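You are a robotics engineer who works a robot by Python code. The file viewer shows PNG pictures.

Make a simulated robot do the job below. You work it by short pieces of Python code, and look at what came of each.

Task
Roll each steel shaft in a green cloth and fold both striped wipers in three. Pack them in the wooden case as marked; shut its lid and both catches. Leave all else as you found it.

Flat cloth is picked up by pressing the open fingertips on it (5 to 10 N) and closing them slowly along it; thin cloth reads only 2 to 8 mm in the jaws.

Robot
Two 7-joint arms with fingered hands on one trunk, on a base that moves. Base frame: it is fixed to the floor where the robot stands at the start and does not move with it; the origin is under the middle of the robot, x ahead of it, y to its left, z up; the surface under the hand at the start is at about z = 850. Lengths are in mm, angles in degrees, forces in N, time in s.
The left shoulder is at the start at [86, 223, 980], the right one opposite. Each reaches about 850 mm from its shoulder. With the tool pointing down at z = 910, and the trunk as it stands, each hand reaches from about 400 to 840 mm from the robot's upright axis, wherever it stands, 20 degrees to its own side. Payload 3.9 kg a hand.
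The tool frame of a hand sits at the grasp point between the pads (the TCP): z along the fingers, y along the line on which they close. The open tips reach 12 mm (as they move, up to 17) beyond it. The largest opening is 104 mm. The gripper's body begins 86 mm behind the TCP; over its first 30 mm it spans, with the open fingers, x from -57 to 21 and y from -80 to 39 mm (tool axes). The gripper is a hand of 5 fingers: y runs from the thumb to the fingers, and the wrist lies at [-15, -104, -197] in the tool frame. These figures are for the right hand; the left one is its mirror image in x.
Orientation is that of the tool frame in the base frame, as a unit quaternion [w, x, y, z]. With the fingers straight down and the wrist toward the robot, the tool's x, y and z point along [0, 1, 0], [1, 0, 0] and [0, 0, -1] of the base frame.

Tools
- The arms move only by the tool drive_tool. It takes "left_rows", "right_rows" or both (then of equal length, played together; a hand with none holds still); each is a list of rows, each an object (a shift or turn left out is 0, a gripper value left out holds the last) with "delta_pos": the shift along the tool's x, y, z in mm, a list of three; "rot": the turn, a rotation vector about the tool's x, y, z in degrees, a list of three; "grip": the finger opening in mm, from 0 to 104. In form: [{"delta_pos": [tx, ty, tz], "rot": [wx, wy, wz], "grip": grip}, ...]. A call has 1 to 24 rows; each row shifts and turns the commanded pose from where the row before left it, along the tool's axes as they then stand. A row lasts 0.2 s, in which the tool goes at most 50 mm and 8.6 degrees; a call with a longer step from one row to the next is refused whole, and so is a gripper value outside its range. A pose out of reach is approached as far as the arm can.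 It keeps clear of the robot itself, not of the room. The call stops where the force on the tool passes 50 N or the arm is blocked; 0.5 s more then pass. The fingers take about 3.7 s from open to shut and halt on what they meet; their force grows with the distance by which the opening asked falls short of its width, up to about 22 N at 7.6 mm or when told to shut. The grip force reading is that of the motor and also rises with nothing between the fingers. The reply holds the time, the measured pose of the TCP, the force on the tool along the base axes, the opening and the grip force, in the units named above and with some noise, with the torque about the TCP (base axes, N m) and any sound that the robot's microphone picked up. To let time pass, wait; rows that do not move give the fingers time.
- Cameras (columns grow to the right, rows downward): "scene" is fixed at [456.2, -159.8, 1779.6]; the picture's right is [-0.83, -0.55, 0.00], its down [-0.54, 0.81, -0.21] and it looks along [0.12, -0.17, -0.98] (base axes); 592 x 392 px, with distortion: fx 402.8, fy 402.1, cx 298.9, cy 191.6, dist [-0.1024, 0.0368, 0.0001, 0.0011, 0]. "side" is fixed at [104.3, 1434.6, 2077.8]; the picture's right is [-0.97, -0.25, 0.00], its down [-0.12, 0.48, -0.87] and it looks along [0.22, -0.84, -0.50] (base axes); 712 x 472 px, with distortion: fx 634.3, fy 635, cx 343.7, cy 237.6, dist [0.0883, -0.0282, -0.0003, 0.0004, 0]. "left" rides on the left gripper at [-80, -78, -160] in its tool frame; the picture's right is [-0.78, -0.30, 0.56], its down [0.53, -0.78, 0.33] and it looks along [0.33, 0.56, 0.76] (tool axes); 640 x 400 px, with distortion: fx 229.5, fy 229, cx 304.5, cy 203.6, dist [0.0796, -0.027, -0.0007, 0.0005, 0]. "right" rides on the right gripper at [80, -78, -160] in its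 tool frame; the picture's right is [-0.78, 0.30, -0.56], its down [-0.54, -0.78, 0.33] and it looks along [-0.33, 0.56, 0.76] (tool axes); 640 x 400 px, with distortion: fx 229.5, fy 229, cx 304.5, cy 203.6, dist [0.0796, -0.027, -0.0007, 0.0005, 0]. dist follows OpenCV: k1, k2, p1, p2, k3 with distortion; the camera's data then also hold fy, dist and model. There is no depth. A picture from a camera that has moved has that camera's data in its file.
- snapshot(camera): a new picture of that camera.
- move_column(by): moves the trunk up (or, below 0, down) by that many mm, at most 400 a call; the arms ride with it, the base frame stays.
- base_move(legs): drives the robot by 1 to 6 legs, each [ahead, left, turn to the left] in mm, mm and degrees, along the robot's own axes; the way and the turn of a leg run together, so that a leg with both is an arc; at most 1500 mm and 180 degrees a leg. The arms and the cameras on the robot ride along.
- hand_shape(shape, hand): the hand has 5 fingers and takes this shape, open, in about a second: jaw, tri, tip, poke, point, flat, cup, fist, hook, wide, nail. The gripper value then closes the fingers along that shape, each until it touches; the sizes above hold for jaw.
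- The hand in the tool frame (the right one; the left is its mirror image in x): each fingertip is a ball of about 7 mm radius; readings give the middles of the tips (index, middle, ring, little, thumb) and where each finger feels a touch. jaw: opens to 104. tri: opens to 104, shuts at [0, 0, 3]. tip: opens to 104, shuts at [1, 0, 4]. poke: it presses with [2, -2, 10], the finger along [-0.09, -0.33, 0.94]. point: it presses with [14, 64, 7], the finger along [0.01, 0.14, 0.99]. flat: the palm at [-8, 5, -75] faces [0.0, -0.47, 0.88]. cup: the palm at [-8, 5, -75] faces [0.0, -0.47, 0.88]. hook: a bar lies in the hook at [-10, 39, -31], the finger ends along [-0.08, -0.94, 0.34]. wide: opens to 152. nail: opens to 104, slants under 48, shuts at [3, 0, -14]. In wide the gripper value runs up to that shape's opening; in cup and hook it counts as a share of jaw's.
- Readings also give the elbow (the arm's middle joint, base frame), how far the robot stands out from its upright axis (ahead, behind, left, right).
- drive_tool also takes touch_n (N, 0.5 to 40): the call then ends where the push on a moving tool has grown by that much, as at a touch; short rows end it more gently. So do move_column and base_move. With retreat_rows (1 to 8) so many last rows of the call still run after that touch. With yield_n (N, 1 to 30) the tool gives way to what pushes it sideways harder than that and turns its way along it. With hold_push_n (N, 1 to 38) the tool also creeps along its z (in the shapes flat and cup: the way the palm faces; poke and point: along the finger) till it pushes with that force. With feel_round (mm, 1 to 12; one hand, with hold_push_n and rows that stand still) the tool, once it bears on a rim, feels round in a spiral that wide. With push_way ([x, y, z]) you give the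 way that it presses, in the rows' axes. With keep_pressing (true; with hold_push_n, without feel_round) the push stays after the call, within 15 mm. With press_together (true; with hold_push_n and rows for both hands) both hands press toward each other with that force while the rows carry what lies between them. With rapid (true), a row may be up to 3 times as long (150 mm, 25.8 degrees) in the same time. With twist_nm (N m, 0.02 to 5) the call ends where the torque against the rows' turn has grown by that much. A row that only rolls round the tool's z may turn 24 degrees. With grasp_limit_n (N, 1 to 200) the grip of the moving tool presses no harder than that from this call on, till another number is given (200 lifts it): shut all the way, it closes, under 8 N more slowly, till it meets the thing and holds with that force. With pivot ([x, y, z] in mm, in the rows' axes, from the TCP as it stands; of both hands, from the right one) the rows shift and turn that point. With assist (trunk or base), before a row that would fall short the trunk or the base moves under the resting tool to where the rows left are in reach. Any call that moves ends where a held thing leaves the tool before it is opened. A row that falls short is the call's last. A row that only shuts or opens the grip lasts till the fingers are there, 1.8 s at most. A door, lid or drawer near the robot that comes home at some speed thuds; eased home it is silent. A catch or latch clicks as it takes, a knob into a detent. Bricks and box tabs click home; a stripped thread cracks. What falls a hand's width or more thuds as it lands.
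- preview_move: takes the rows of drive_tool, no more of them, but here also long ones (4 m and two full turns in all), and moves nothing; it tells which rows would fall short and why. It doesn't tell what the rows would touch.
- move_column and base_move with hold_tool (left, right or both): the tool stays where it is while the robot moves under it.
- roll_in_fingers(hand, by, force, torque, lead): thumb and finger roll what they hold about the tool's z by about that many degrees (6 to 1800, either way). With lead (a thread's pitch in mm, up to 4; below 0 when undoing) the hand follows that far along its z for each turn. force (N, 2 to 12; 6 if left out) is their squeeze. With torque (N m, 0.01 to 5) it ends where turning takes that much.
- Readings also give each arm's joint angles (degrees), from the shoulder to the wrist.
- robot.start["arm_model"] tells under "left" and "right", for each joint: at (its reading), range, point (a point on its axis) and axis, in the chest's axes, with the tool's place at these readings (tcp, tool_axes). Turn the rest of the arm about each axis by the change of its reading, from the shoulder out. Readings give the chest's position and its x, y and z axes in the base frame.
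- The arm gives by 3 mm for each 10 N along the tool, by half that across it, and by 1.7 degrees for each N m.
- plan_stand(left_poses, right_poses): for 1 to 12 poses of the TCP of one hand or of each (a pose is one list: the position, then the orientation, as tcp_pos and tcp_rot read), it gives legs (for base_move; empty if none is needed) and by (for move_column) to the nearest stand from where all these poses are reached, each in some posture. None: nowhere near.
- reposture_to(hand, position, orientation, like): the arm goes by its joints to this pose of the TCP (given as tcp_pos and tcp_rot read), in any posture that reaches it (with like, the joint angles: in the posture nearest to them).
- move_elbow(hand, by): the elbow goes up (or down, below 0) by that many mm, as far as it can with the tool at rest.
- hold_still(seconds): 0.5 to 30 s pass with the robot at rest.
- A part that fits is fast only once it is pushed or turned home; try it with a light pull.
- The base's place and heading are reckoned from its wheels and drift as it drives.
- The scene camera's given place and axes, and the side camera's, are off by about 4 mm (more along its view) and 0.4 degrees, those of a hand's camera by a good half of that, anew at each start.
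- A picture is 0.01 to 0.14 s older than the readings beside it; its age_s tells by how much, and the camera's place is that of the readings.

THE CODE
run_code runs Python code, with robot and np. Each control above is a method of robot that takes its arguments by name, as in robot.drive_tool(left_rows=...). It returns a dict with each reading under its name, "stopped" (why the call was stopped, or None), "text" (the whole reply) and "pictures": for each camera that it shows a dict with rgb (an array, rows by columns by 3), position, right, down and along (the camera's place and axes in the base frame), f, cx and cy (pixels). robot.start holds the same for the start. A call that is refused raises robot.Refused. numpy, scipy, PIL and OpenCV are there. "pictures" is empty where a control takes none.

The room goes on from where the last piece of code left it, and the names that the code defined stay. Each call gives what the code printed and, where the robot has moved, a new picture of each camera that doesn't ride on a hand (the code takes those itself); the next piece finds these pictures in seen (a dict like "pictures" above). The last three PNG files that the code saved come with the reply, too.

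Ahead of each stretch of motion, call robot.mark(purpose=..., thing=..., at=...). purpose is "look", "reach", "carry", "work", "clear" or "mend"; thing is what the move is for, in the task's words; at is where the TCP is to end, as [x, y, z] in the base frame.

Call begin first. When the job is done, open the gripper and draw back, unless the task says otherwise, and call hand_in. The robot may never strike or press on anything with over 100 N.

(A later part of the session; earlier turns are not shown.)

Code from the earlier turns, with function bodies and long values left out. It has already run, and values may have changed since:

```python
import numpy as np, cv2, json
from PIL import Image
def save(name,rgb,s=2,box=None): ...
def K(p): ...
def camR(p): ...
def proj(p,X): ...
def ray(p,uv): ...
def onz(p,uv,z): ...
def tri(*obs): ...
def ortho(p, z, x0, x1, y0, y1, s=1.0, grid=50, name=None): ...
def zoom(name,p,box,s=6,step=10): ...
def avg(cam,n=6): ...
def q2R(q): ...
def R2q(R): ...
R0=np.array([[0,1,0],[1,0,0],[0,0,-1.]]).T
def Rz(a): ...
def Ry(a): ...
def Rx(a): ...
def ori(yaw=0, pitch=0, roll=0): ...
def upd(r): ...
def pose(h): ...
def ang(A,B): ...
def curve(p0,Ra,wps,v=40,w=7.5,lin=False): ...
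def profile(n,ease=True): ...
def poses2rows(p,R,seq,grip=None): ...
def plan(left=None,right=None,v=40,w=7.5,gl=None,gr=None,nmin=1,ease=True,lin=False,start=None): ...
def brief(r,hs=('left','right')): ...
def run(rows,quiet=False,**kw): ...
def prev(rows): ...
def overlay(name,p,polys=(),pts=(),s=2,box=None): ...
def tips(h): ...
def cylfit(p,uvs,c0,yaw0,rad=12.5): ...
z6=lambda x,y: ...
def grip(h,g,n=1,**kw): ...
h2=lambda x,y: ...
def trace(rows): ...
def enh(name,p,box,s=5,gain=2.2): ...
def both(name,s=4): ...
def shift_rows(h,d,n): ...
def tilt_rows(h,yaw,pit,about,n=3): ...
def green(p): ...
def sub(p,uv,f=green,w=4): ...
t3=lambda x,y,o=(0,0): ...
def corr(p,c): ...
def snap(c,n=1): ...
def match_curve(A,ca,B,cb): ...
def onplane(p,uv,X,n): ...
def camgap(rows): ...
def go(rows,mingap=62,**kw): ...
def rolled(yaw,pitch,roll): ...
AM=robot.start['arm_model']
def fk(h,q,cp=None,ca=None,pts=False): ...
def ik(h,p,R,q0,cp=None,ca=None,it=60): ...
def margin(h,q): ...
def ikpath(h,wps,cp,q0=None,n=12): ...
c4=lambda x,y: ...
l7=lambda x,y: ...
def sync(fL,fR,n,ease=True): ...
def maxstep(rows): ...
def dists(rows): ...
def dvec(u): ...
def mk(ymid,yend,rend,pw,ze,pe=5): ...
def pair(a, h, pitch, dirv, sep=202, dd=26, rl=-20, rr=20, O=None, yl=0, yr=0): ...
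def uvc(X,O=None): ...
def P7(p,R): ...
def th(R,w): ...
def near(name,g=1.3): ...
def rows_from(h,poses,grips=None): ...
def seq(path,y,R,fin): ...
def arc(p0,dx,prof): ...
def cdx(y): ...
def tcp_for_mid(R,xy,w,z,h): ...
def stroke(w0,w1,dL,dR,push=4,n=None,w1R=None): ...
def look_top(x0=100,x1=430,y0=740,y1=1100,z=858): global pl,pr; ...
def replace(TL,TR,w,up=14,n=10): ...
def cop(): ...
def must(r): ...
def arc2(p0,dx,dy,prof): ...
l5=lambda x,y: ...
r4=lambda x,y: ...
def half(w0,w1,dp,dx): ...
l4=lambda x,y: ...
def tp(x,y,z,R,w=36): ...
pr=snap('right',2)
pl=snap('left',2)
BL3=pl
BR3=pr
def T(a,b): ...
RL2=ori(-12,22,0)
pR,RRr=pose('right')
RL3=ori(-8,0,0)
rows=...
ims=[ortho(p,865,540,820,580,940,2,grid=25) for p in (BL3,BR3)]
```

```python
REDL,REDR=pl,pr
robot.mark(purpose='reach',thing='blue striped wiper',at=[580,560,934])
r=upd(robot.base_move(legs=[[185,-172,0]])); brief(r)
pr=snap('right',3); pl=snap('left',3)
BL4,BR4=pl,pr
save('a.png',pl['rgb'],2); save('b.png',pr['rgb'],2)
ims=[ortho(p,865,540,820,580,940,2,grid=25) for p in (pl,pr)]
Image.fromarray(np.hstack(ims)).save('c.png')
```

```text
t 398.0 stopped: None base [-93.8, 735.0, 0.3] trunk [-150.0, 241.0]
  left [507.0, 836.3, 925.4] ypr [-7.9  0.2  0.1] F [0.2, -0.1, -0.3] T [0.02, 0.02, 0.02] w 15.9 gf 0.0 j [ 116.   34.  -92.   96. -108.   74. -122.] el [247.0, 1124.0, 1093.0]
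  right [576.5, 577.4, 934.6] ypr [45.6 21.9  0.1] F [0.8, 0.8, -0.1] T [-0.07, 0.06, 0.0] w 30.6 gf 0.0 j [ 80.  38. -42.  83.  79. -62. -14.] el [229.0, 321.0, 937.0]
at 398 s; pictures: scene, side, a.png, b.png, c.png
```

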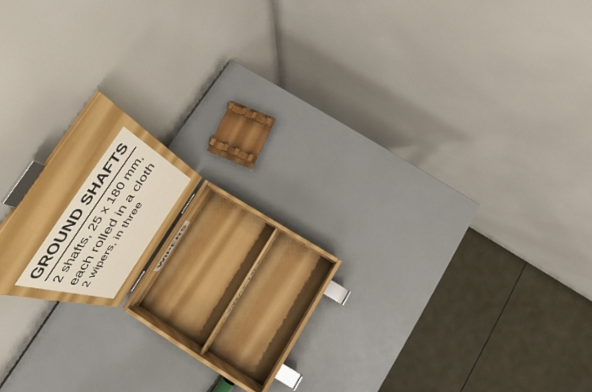

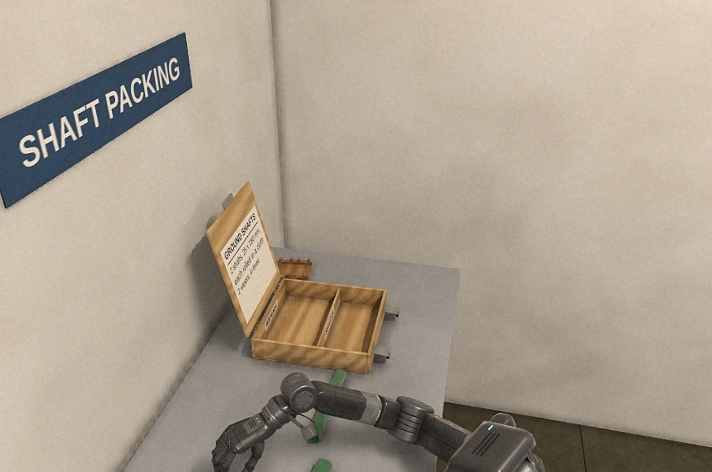

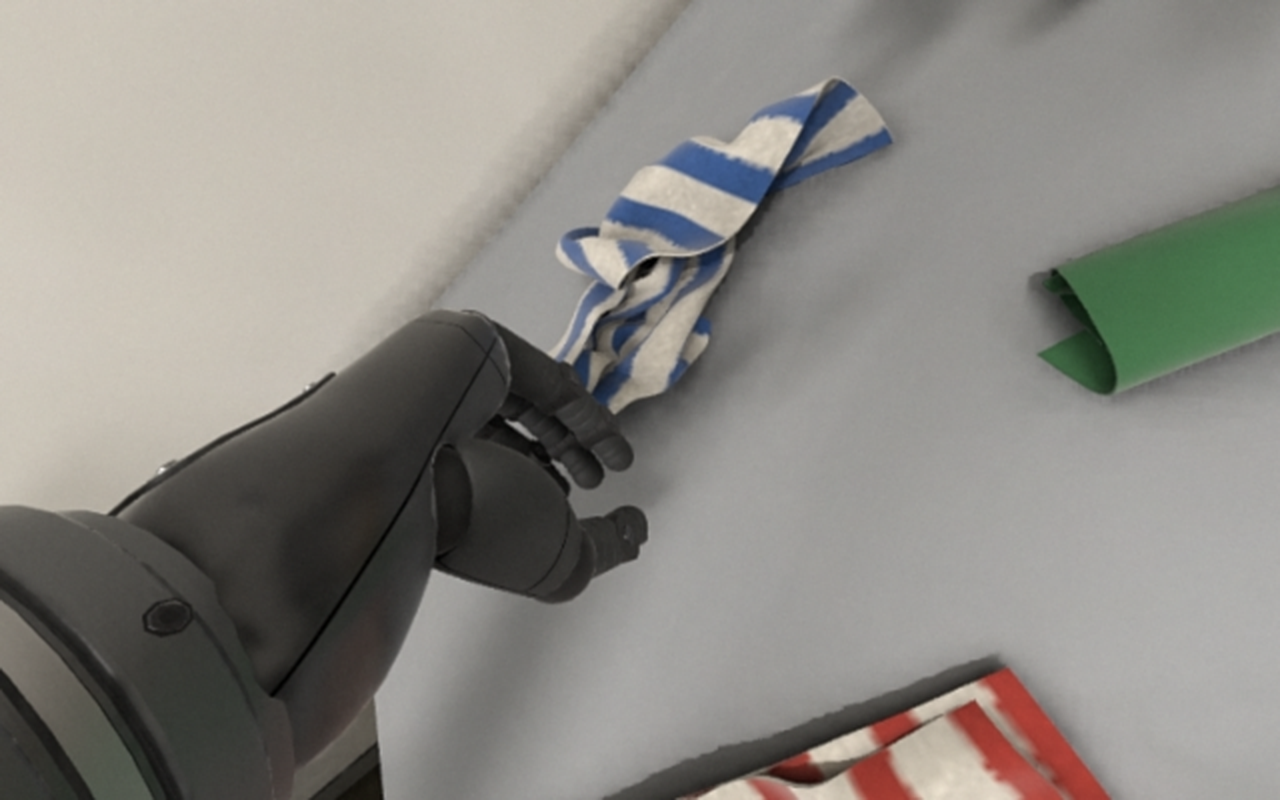

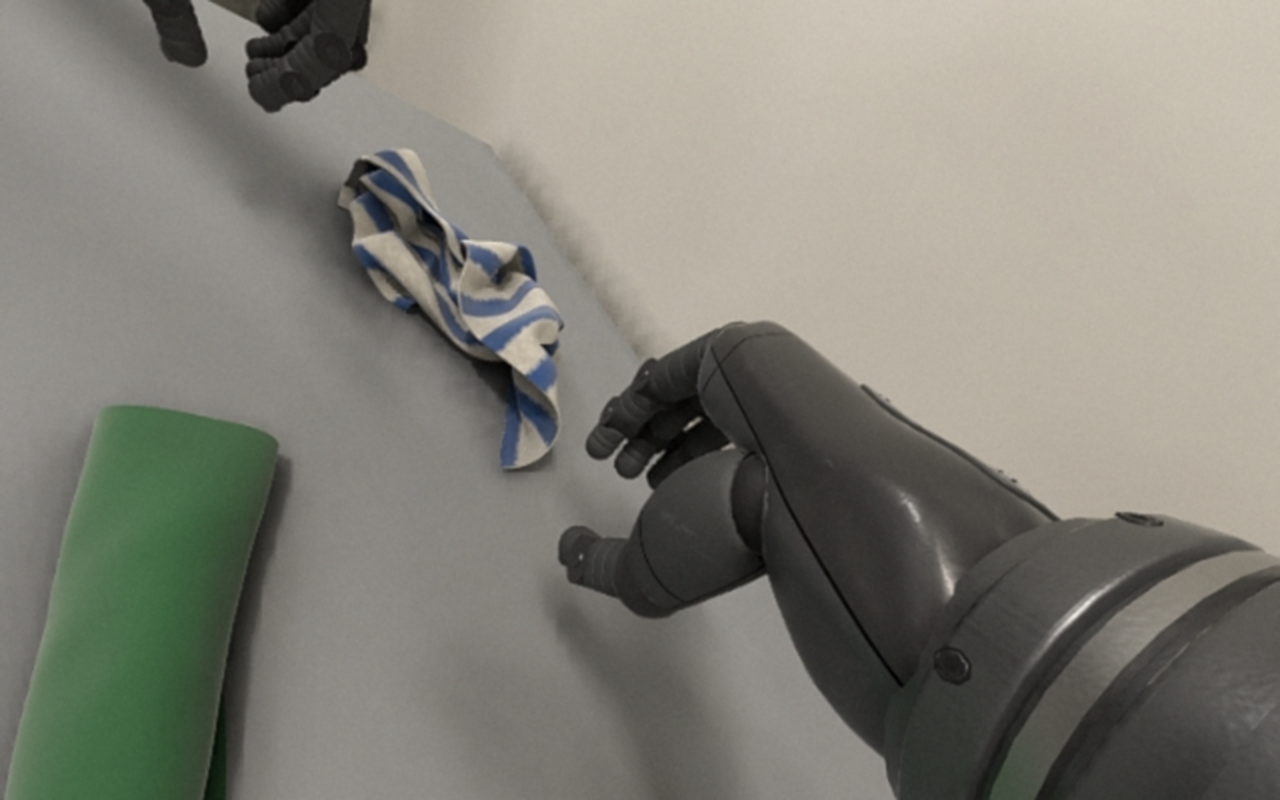

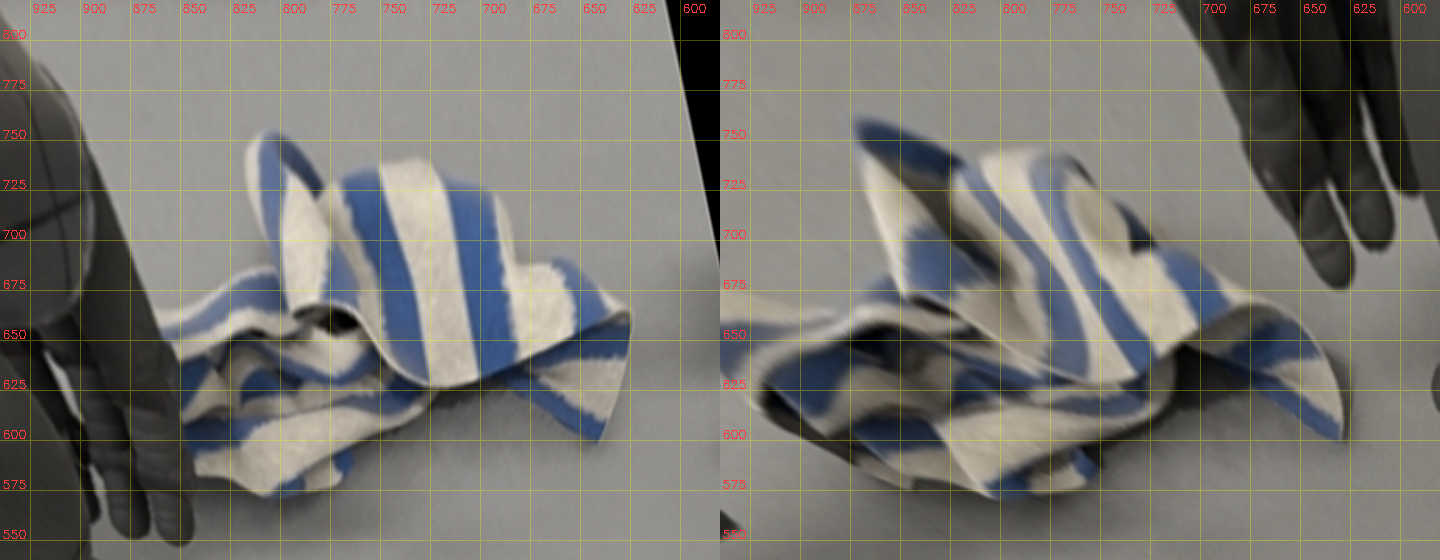

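```python
enh('a.png',BL4,(270,30,460,170),7,1.25); enh('b.png',BR4,(200,105,310,245),8,1.25)
print(BL4['position'],BR4['position'])
```

```text
[ 417.72103248  769.2143457  1083.03170629] [ 426.24173634  536.80470506 1055.60803873]
at 398 s; pictures: a.png, b.png
```

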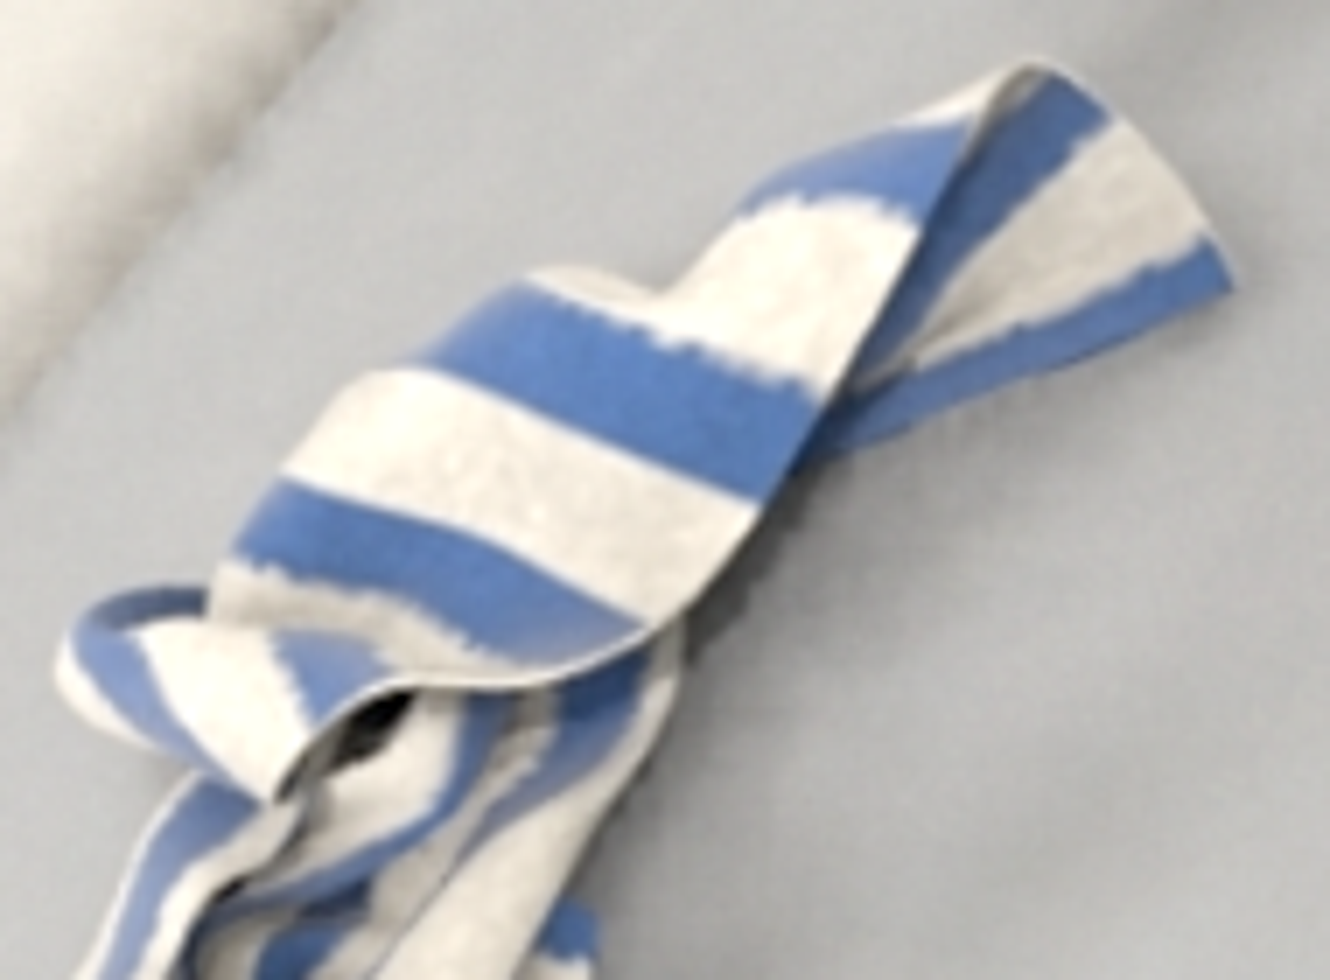

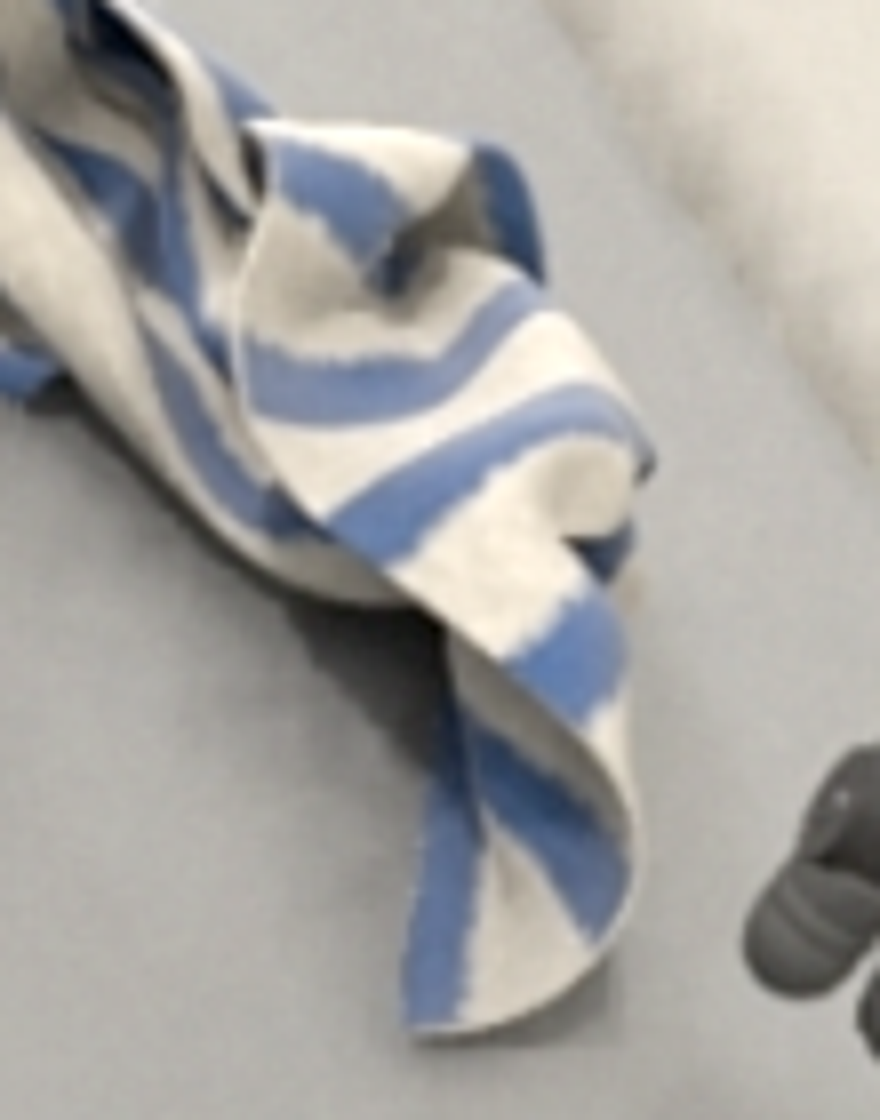

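```python
def T(a,b): return tri((BL4,(a[0]/7+270-.43,a[1]/7+30-.43)),(BR4,(b[0]/8+200-.44,b[1]/8+105-.44)))
prs=[('P',(1237,290),(408,1030)),('1',(1205,235),(457,1025)),('2a',(1112,118),(592,942)),('2b',(1052,70),(632,870)),('3a',(973,122),(585,735)),('3b',(920,228),(505,662)),('4a',(822,400),(385,570)),('4b',(762,505),(328,522)),('5a',(652,625),(252,415)),('5b',(510,675),(240,342)),('6a',(395,680),(270,187)),('6b',(315,738),(270,140)),('7a',(275,797),(248,125))]
for n,a,b in prs: print(n,T(a,b))
print('long edge',[ (x[0],x[1]) for x in match_curve(BL4,np.array([(1237,290),(1150,330),(1060,368),(960,402),(880,440)])/7+[269.57,29.57],BR4,np.array([(408,1030),(404,960),(412,880),(425,800),(436,740),(440,690)])/8+[199.56,104.56])])
```

```text
P (array([607.4, 635.3, 854.6]), array([0.7, 0.7]))
1 (array([614.9, 633.2, 858.3]), array([0.6, 0.6]))
2a (array([630. , 634.5, 875.8]), array([0.1, 0.1]))
2b (array([633. , 639.7, 887.7]), array([0.3, 0.3]))
3a (array([624.1, 656.9, 899.5]), array([0., 0.]))
3b (array([616.6, 671.2, 899. ]), array([0.1, 0.1]))
4a (array([610. , 693.7, 893.6]), array([0.4, 0.4]))
4b (array([608.6, 707.4, 888.5]), array([0.2, 0.2]))
5a (array([605.6, 729.6, 888.4]), array([0., 0.]))
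5b (array([615.3, 749.3, 888.2]), array([2.7, 2.7]))
6a (array([614.8, 763.4, 907.6]), array([0.6, 0.6]))
6b (array([621.5, 778.2, 906. ]), array([0.5, 0.5]))
7a (array([625.1, 789.4, 900.3]), array([0.9, 0.9]))
long edge [(array([607.4, 635.3, 854.6]), np.float64(0.7)), (array([614.2, 644.1, 852. ]), np.float64(0.0)), (array([619.5, 655.4, 853.5]), np.float64(0.0)), (array([626.5, 667.8, 855.9]), np.float64(0.0)), (array([634.8, 677.8, 853.4]), np.float64(0.0))]
at 398 s; pictures: none, as the robot has not moved
```

```python
X=np.array([635,790,890.])
ims=[]
for n in ['BL1','BR1','BL2','BL4']:
    p=globals()[n]; u=proj(p,X)[0]; box=(int(u[0])-32,int(u[1])-32,int(u[0])+32,int(u[1])+32); print(n,box)
    im=Image.fromarray(np.asarray(p['rgb']).astype(np.uint8)).crop(box).resize((640,640),Image.BICUBIC)
    im=(255*np.clip(np.array(im)/255*1.3,0,1)**.75).astype(np.uint8)
    for Y in [(614.8,763.4,907.6),(621.5,778.2,906),(625.1,789.4,900.3)]:
        v=(proj(p,np.array(Y))[0]-box[:2]+.5)*10; cv2.circle(im,(int(v[0]),int(v[1])),4,(255,0,0),1)
    ims.append(im)
Image.fromarray(np.vstack([np.hstack(ims[:2]),np.hstack(ims[2:])])).save('a.png')
```

```text
BL1 (445, 45, 509, 109)
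BR1 (324, 120, 388, 184)
BL2 (365, -26, 429, 38)
BL4 (277, 111, 341, 175)
at 398 s; pictures: a.png
```

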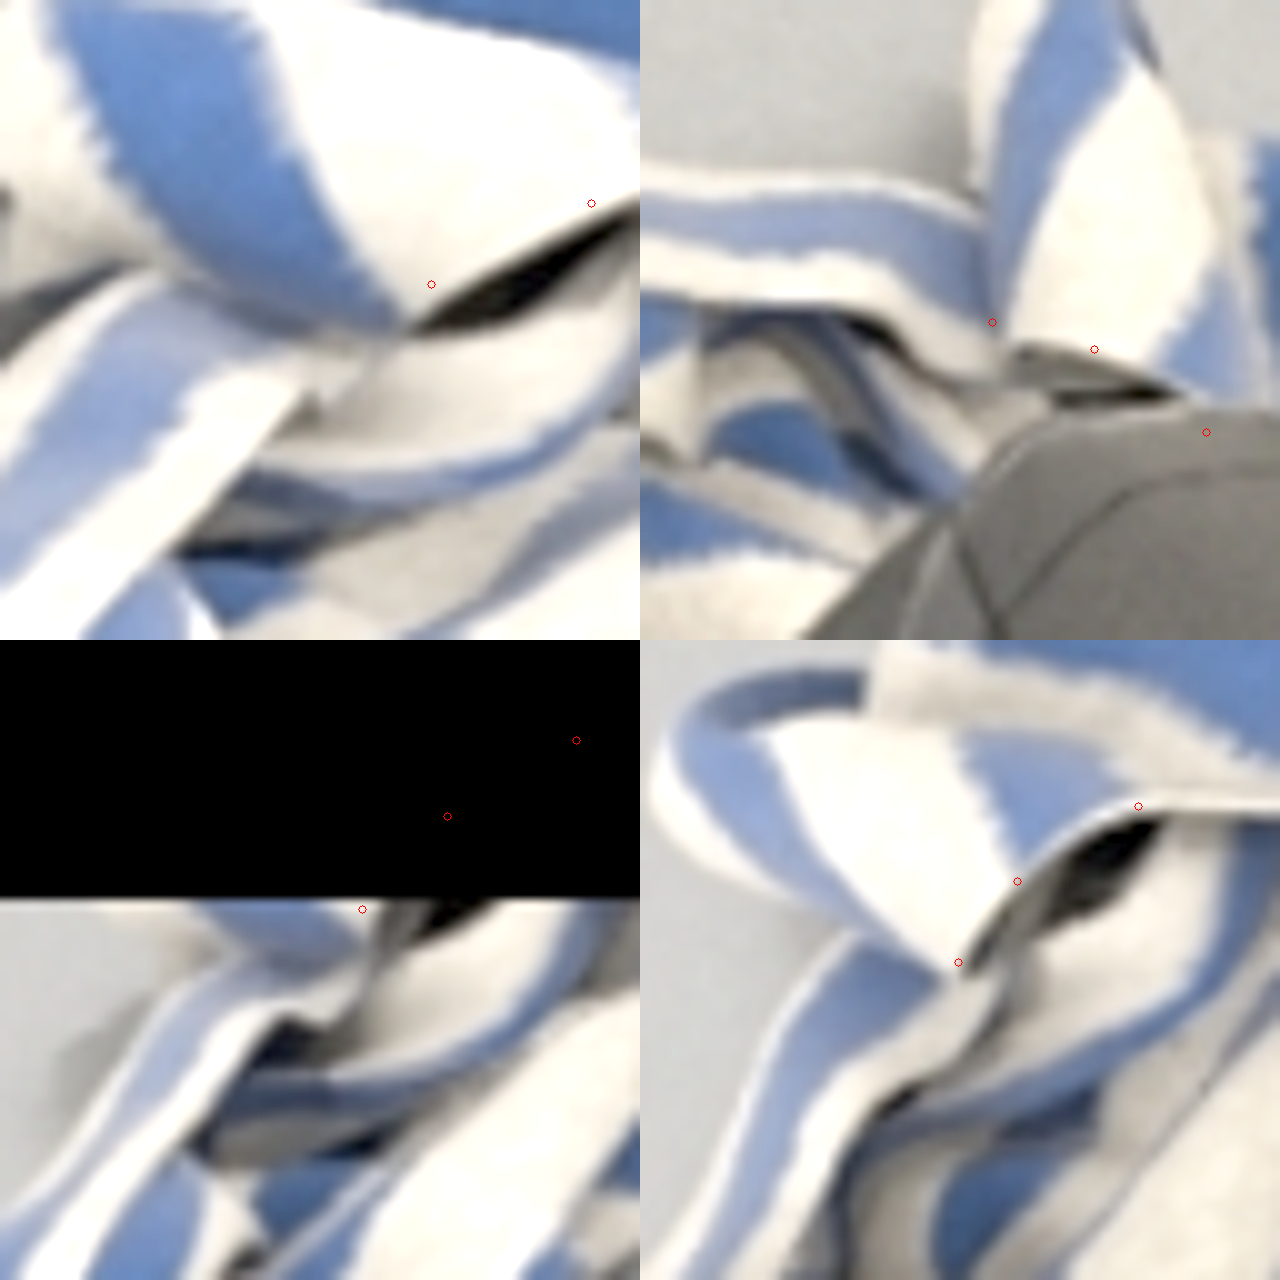

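```python
def MC(a,b):
    for X,e in match_curve(BL4,np.array(a)/7+[269.57,29.57],BR4,np.array(b)/8+[199.56,104.56]): print('  ',X,e)
print('2a line'); MC([(1112,118),(1075,150),(1030,190),(985,240),(950,290)],[(592,942),(565,905),(540,865),(510,830),(482,800)])
print('1 line'); MC([(1205,235),(1150,265),(1085,300),(1020,328),(950,355)],[(457,1025),(468,980),(474,920),(480,860),(480,820)])
print('6b line'); MC([(315,738),(295,695),(278,660),(272,635)],[(270,140),(320,150),(370,175),(410,215)])
print('7a line'); MC([(275,797),(220,750),(175,695),(135,635)],[(248,125),(320,120),(400,128),(470,148)])
print(T((135,632),(472,148)))
print('floor of hole'); MC([(330,830),(400,800),(440,740)],[(205,330),(200,290),(190,240),(185,190)])
for h in('left','right'): print(h,AM[h]['range'])
```

```text
2a line
   [629.8 634.6 876. ] 0.0
   [635.2 637.4 871.2] 0.0
   [641.5 641.5 865.4] 0.0
   [641.4 650.  864.4] 0.0
   [635.  660.4 867.8] 0.0
1 line
   [614.  634.1 860.2] 0.0
   [619.8 638.9 857. ] 0.0
   [626.7 645.3 853.6] 0.0
   [632.1 653.  853.3] 0.0
   [637.5 661.9 854.3] 0.0
6b line
   [621.5 778.2 906. ] 0.5
   [628.8 776.3 908.3] 0.0
   [638.9 774.9 907.7] 0.0
   [650.1 773.2 903.3] 0.0
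7a line
   [625.1 789.4 900.3] 0.9
   [637.6 791.7 903.9] 0.0
   [652.  791.9 907.4] 0.0
   [669.7 791.1 909.2] 0.1
(array([670.8, 790.8, 909.3]), array([0.3, 0.3]))
floor of hole
   [620.4 786.7 887.6] 1.3
   [612.3 774.6 891.4] 0.0
   [603.2 764.2 902.3] 1.1
left [[-66.0, 170.0], [-23.0, 147.0], [-147.0, 147.0], [2.0, 144.0], [-164.0, 164.0], [-115.0, 115.0], [-172.0, 172.0]]
right [[-66.0, 170.0], [-23.0, 147.0], [-147.0, 147.0], [2.0, 144.0], [-164.0, 164.0], [-115.0, 115.0], [-172.0, 172.0]]
at 398 s; pictures: none, as the robot has not moved
```

```python
RBr=Rz(-28)@Rx(22)@R0
RBl=ori(-12,34,-8)
gR=np.array([635,644,868.5])
preR=gR-RBr[:,2]*42
gL=tp(630,781,897,RBl,30); preL=tp(598,785,910,RBl,30)
rows=plan(left=[(np.array([570,805,945.]),ori(-10,20,-4)),preL],right=[(np.array([610,605,935.]),ori(5,10,12)),(preR,RBr)],gl=30,gr=28,v=35)
print(len(rows['left_rows']),camgap(rows))
robot.mark(purpose='reach',thing='blue striped wiper',at=[float(x) for x in gR])
must(go(rows))
pr=snap('right',2); pl=snap('left',2)
enh('a.png',pl,(230,150,430,330),6,1.2); enh('b.png',pr,(200,150,400,330),6,1.2)
print(tips('left'),tips('right'))
```

```text
12 [222, 205, 185, 167, 152, 142, 138, 138, 142, 148, 153, 155]
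t 400.9 stopped: None base [-93.8, 735.0, 0.3] trunk [-150.0, 241.0]
  left [615.7, 781.5, 924.1] ypr [-12.1  33.7  -7.8] F [0.0, -0.3, -0.2] T [0.02, -0.01, 0.05] w 31.5 gf 0.2 j [ 102.   32.  -89.   92. -151.   45. -105.] el [261.0, 1114.0, 1024.0]
  right [628.1, 630.2, 907.2] ypr [-28.1  -0.1  22.1] F [0.5, 0.4, -0.1] T [-0.05, 0.05, -0.04] w 28.3 gf 0.1 j [ 87.  18. -51.  74.  36. -86.  74.] el [285.0, 423.0, 956.0]
   | left joints allow a turn about the tool's z of: [30.0, -140.0]
   | right joints allow a turn about the tool's z of: [60.0, -110.0]
[[633.27193599 771.71964682 934.01522856]
 [638.67952372 787.0934112  931.9940003 ]
 [643.14314939 803.93599419 933.80050082]
 [641.8652444  820.74342955 943.11323809]
 [598.02180736 786.02301686 908.54481362]] [[650.43799114 626.18632458 905.14949724]
 [642.47563372 612.97377839 899.76438004]
 [636.24342101 597.90084362 896.41532609]
 [628.99156599 581.31986937 902.58394761]
 [608.81947844 642.07967135 904.55710443]]
at 401 s; pictures: scene, side, a.png, b.png
```

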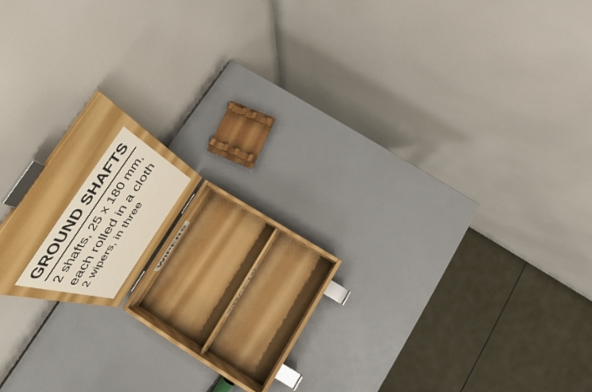

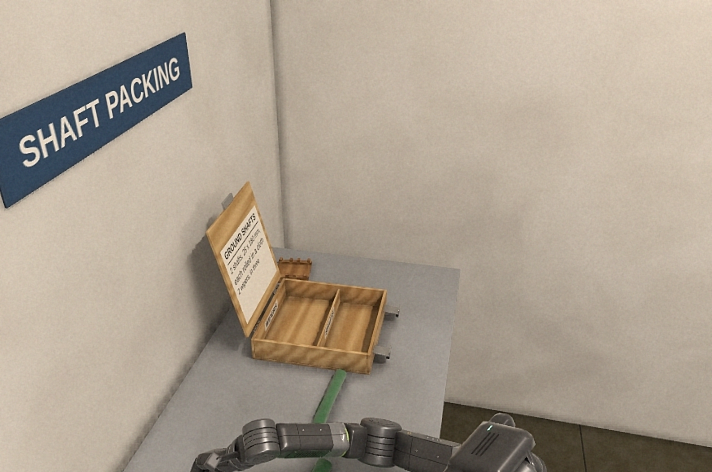

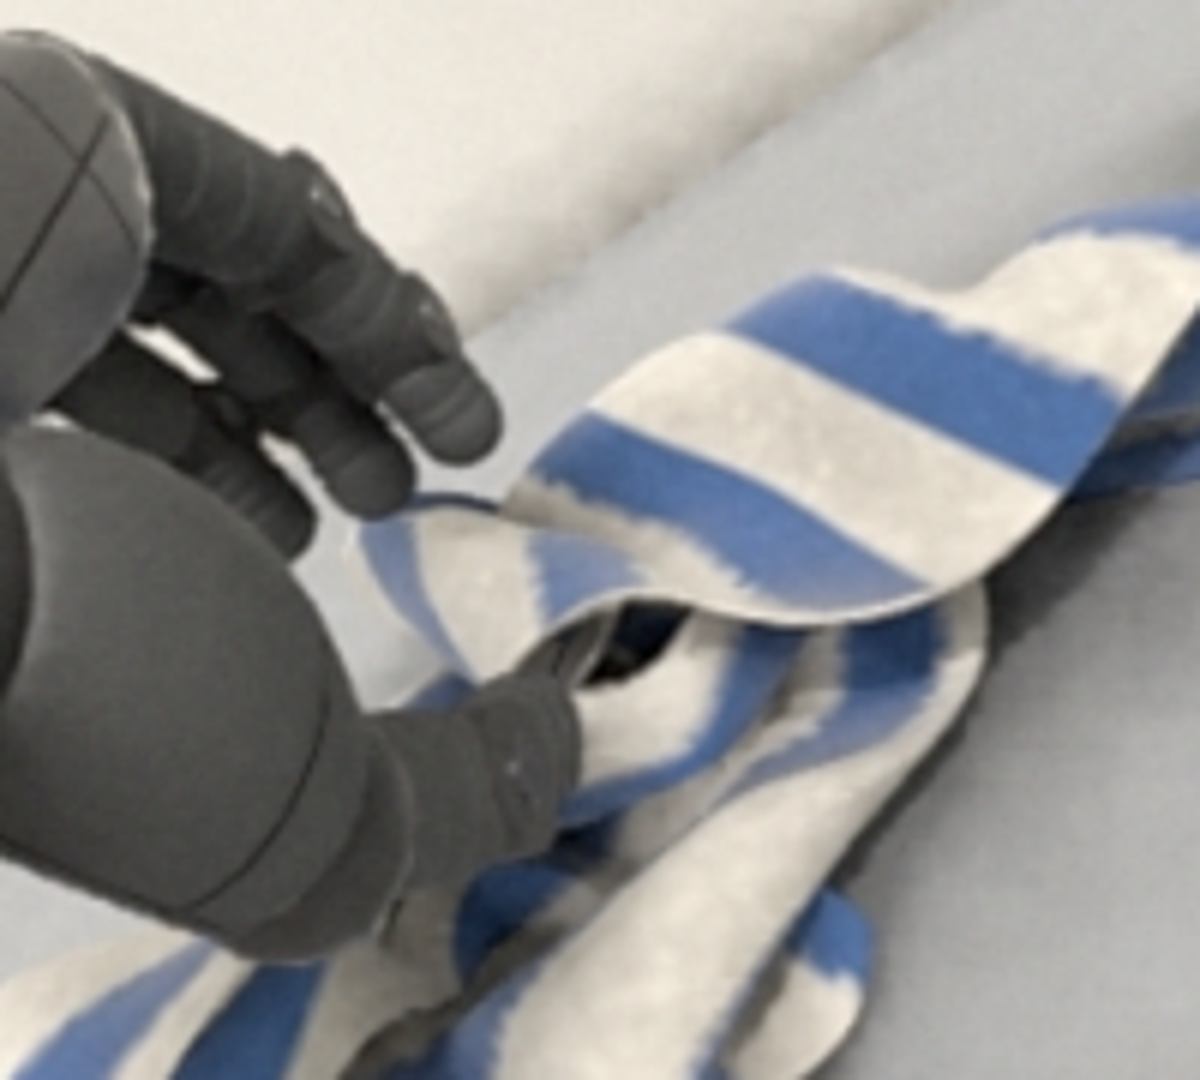

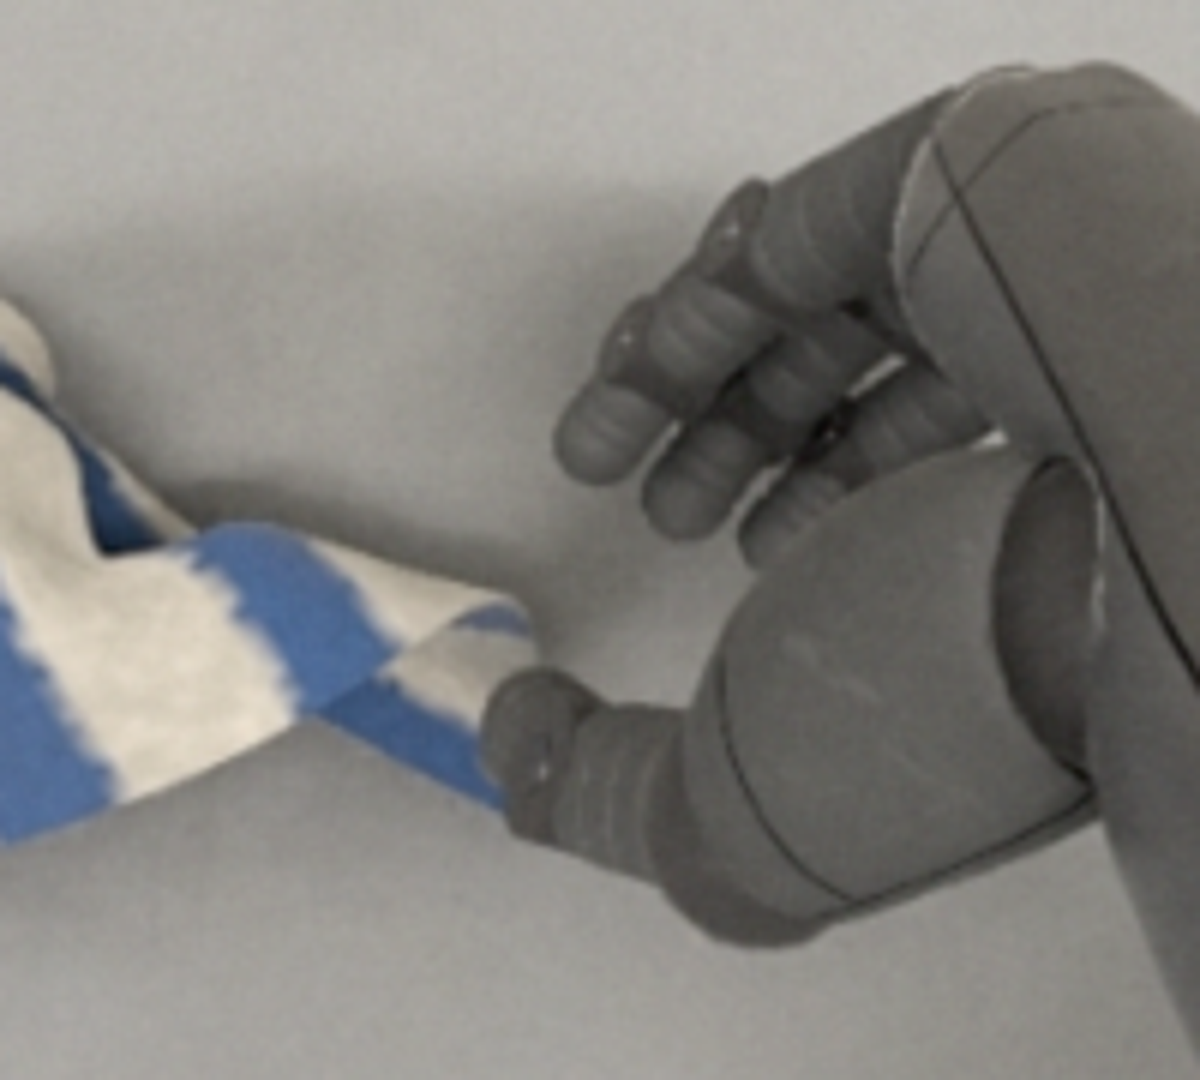

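```python
BL5,BR5=snap('left',6),snap('right',6)
X=np.array([622,778,897.])
ims=[];BX={}
for n in ['BL5','BR5','BL4','BL3']:
    p=globals()[n]; u=proj(p,X)[0]; box=(int(u[0])-20,int(u[1])-20,int(u[0])+20,int(u[1])+20); print(n,box,p['position']); BX[n]=box
    im=Image.fromarray(np.asarray(p['rgb']).astype(np.uint8)).crop(box).resize((640,640),Image.BICUBIC)
    im=(255*np.clip(np.array(im)/255*1.1,0,1)**.6).astype(np.uint8)
    for Y in [(614.8,763.4,907.6),(621.5,778.2,906),(625.1,789.4,900.3)]:
        v=(proj(p,np.array(Y))[0]-box[:2]+.5)*16; cv2.circle(im,(int(v[0]),int(v[1])),4,(255,0,0),1)
    ims.append(im)
Image.fromarray(np.vstack([np.hstack(ims[:2]),np.hstack(ims[2:])])).save('a.png')
```

```text
BL5 (306, 239, 346, 279) [ 449.70308652  759.97906559 1019.72947706]
BR5 (57, 261, 97, 301) [ 564.17683641  677.91448979 1087.3309013 ]
BL4 (298, 118, 338, 158) [ 417.72103248  769.2143457  1083.03170629]
BL3 (340, 75, 380, 115) [ 229.9930734   912.28929308 1027.62605551]
at 401 s; pictures: a.png
```

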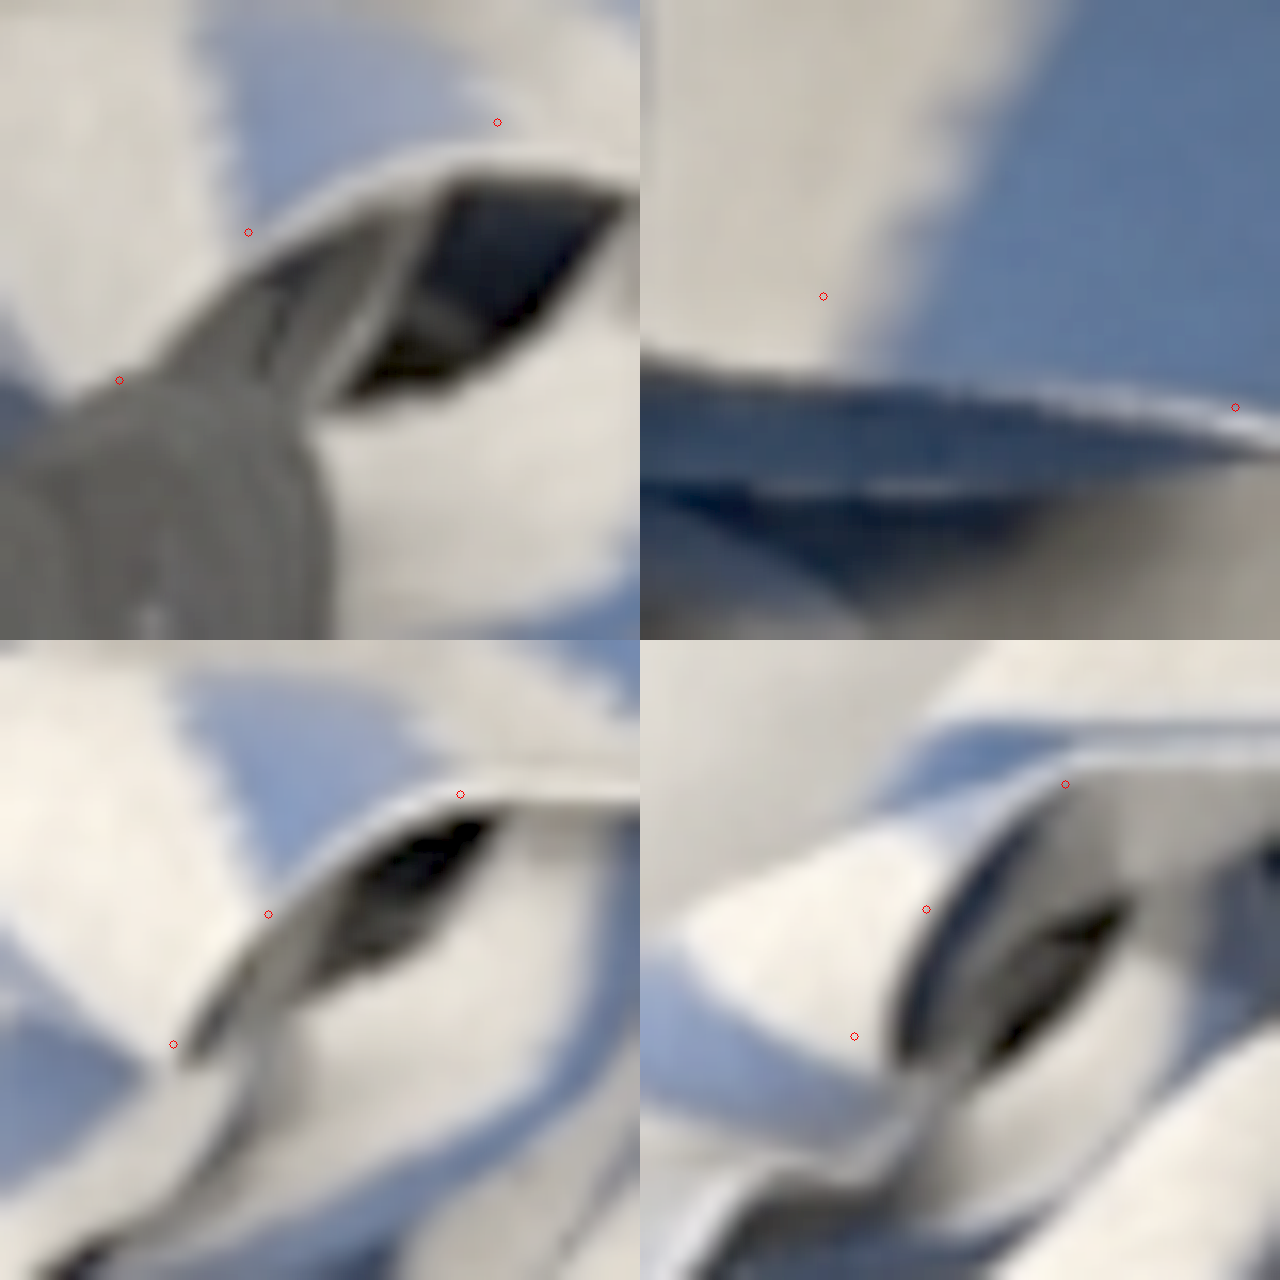

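```python
gL=tp(629,782,896.5,RBl,30)
rows=plan(left=[tp(612,783,899,RBl,30),gL],right=[(gR+np.array([-1,0,0]),RBr)],v=12,lin=True)
robot.mark(purpose='reach',thing='blue striped wiper',at=[float(x) for x in gR])
must(go(rows))
pr=snap('right',2); pl=snap('left',2)
enh('a.png',pl,(230,150,430,330),6,1.2); enh('b.png',pr,(200,150,400,330),6,1.2)
print(tips('left'),tips('right'))
```

```text
t 402.5 stopped: None base [-93.8, 735.0, 0.3] trunk [-150.0, 241.0]
  left [646.5, 778.5, 911.9] ypr [-12.1  34.2  -8. ] F [0.2, -0.4, -0.5] T [0.0, -0.03, 0.06] w 31.5 gf 0.0 j [ 101.   28.  -90.   83. -152.   40. -106.] el [271.0, 1096.0, 1017.0]
  right [634.1, 643.2, 869.6] ypr [-28.    0.1  21.9] F [0.5, -0.5, 3.4] T [-0.21, 0.08, -0.07] w 28.3 gf 0.1 j [ 84.  17. -52.  72.  33. -82.  75.] el [283.0, 432.0, 937.0]
   | right_touch: [-, -, [-31.1, 20.2, 8.5], -, -]
   | left joints allow a turn about the tool's z of: [30.0, -120.0]
   | right joints allow a turn about the tool's z of: [60.0, -110.0]
[[663.96358417 768.7246476  922.00968414]
 [669.41765096 784.08093482 919.98049758]
 [673.89596514 800.92197491 921.76489408]
 [672.56517397 817.76621241 931.00343606]
 [628.97133757 782.99728607 896.16912554]] [[656.44867171 639.22712512 867.58675937]
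 [648.52052407 625.97265572 862.25445069]
 [641.16717056 611.46372843 859.28136796]
 [635.10476746 594.30167868 865.20516044]
 [614.79528528 655.02446024 866.88704417]]
at 403 s; pictures: scene, side, a.png, b.png
```

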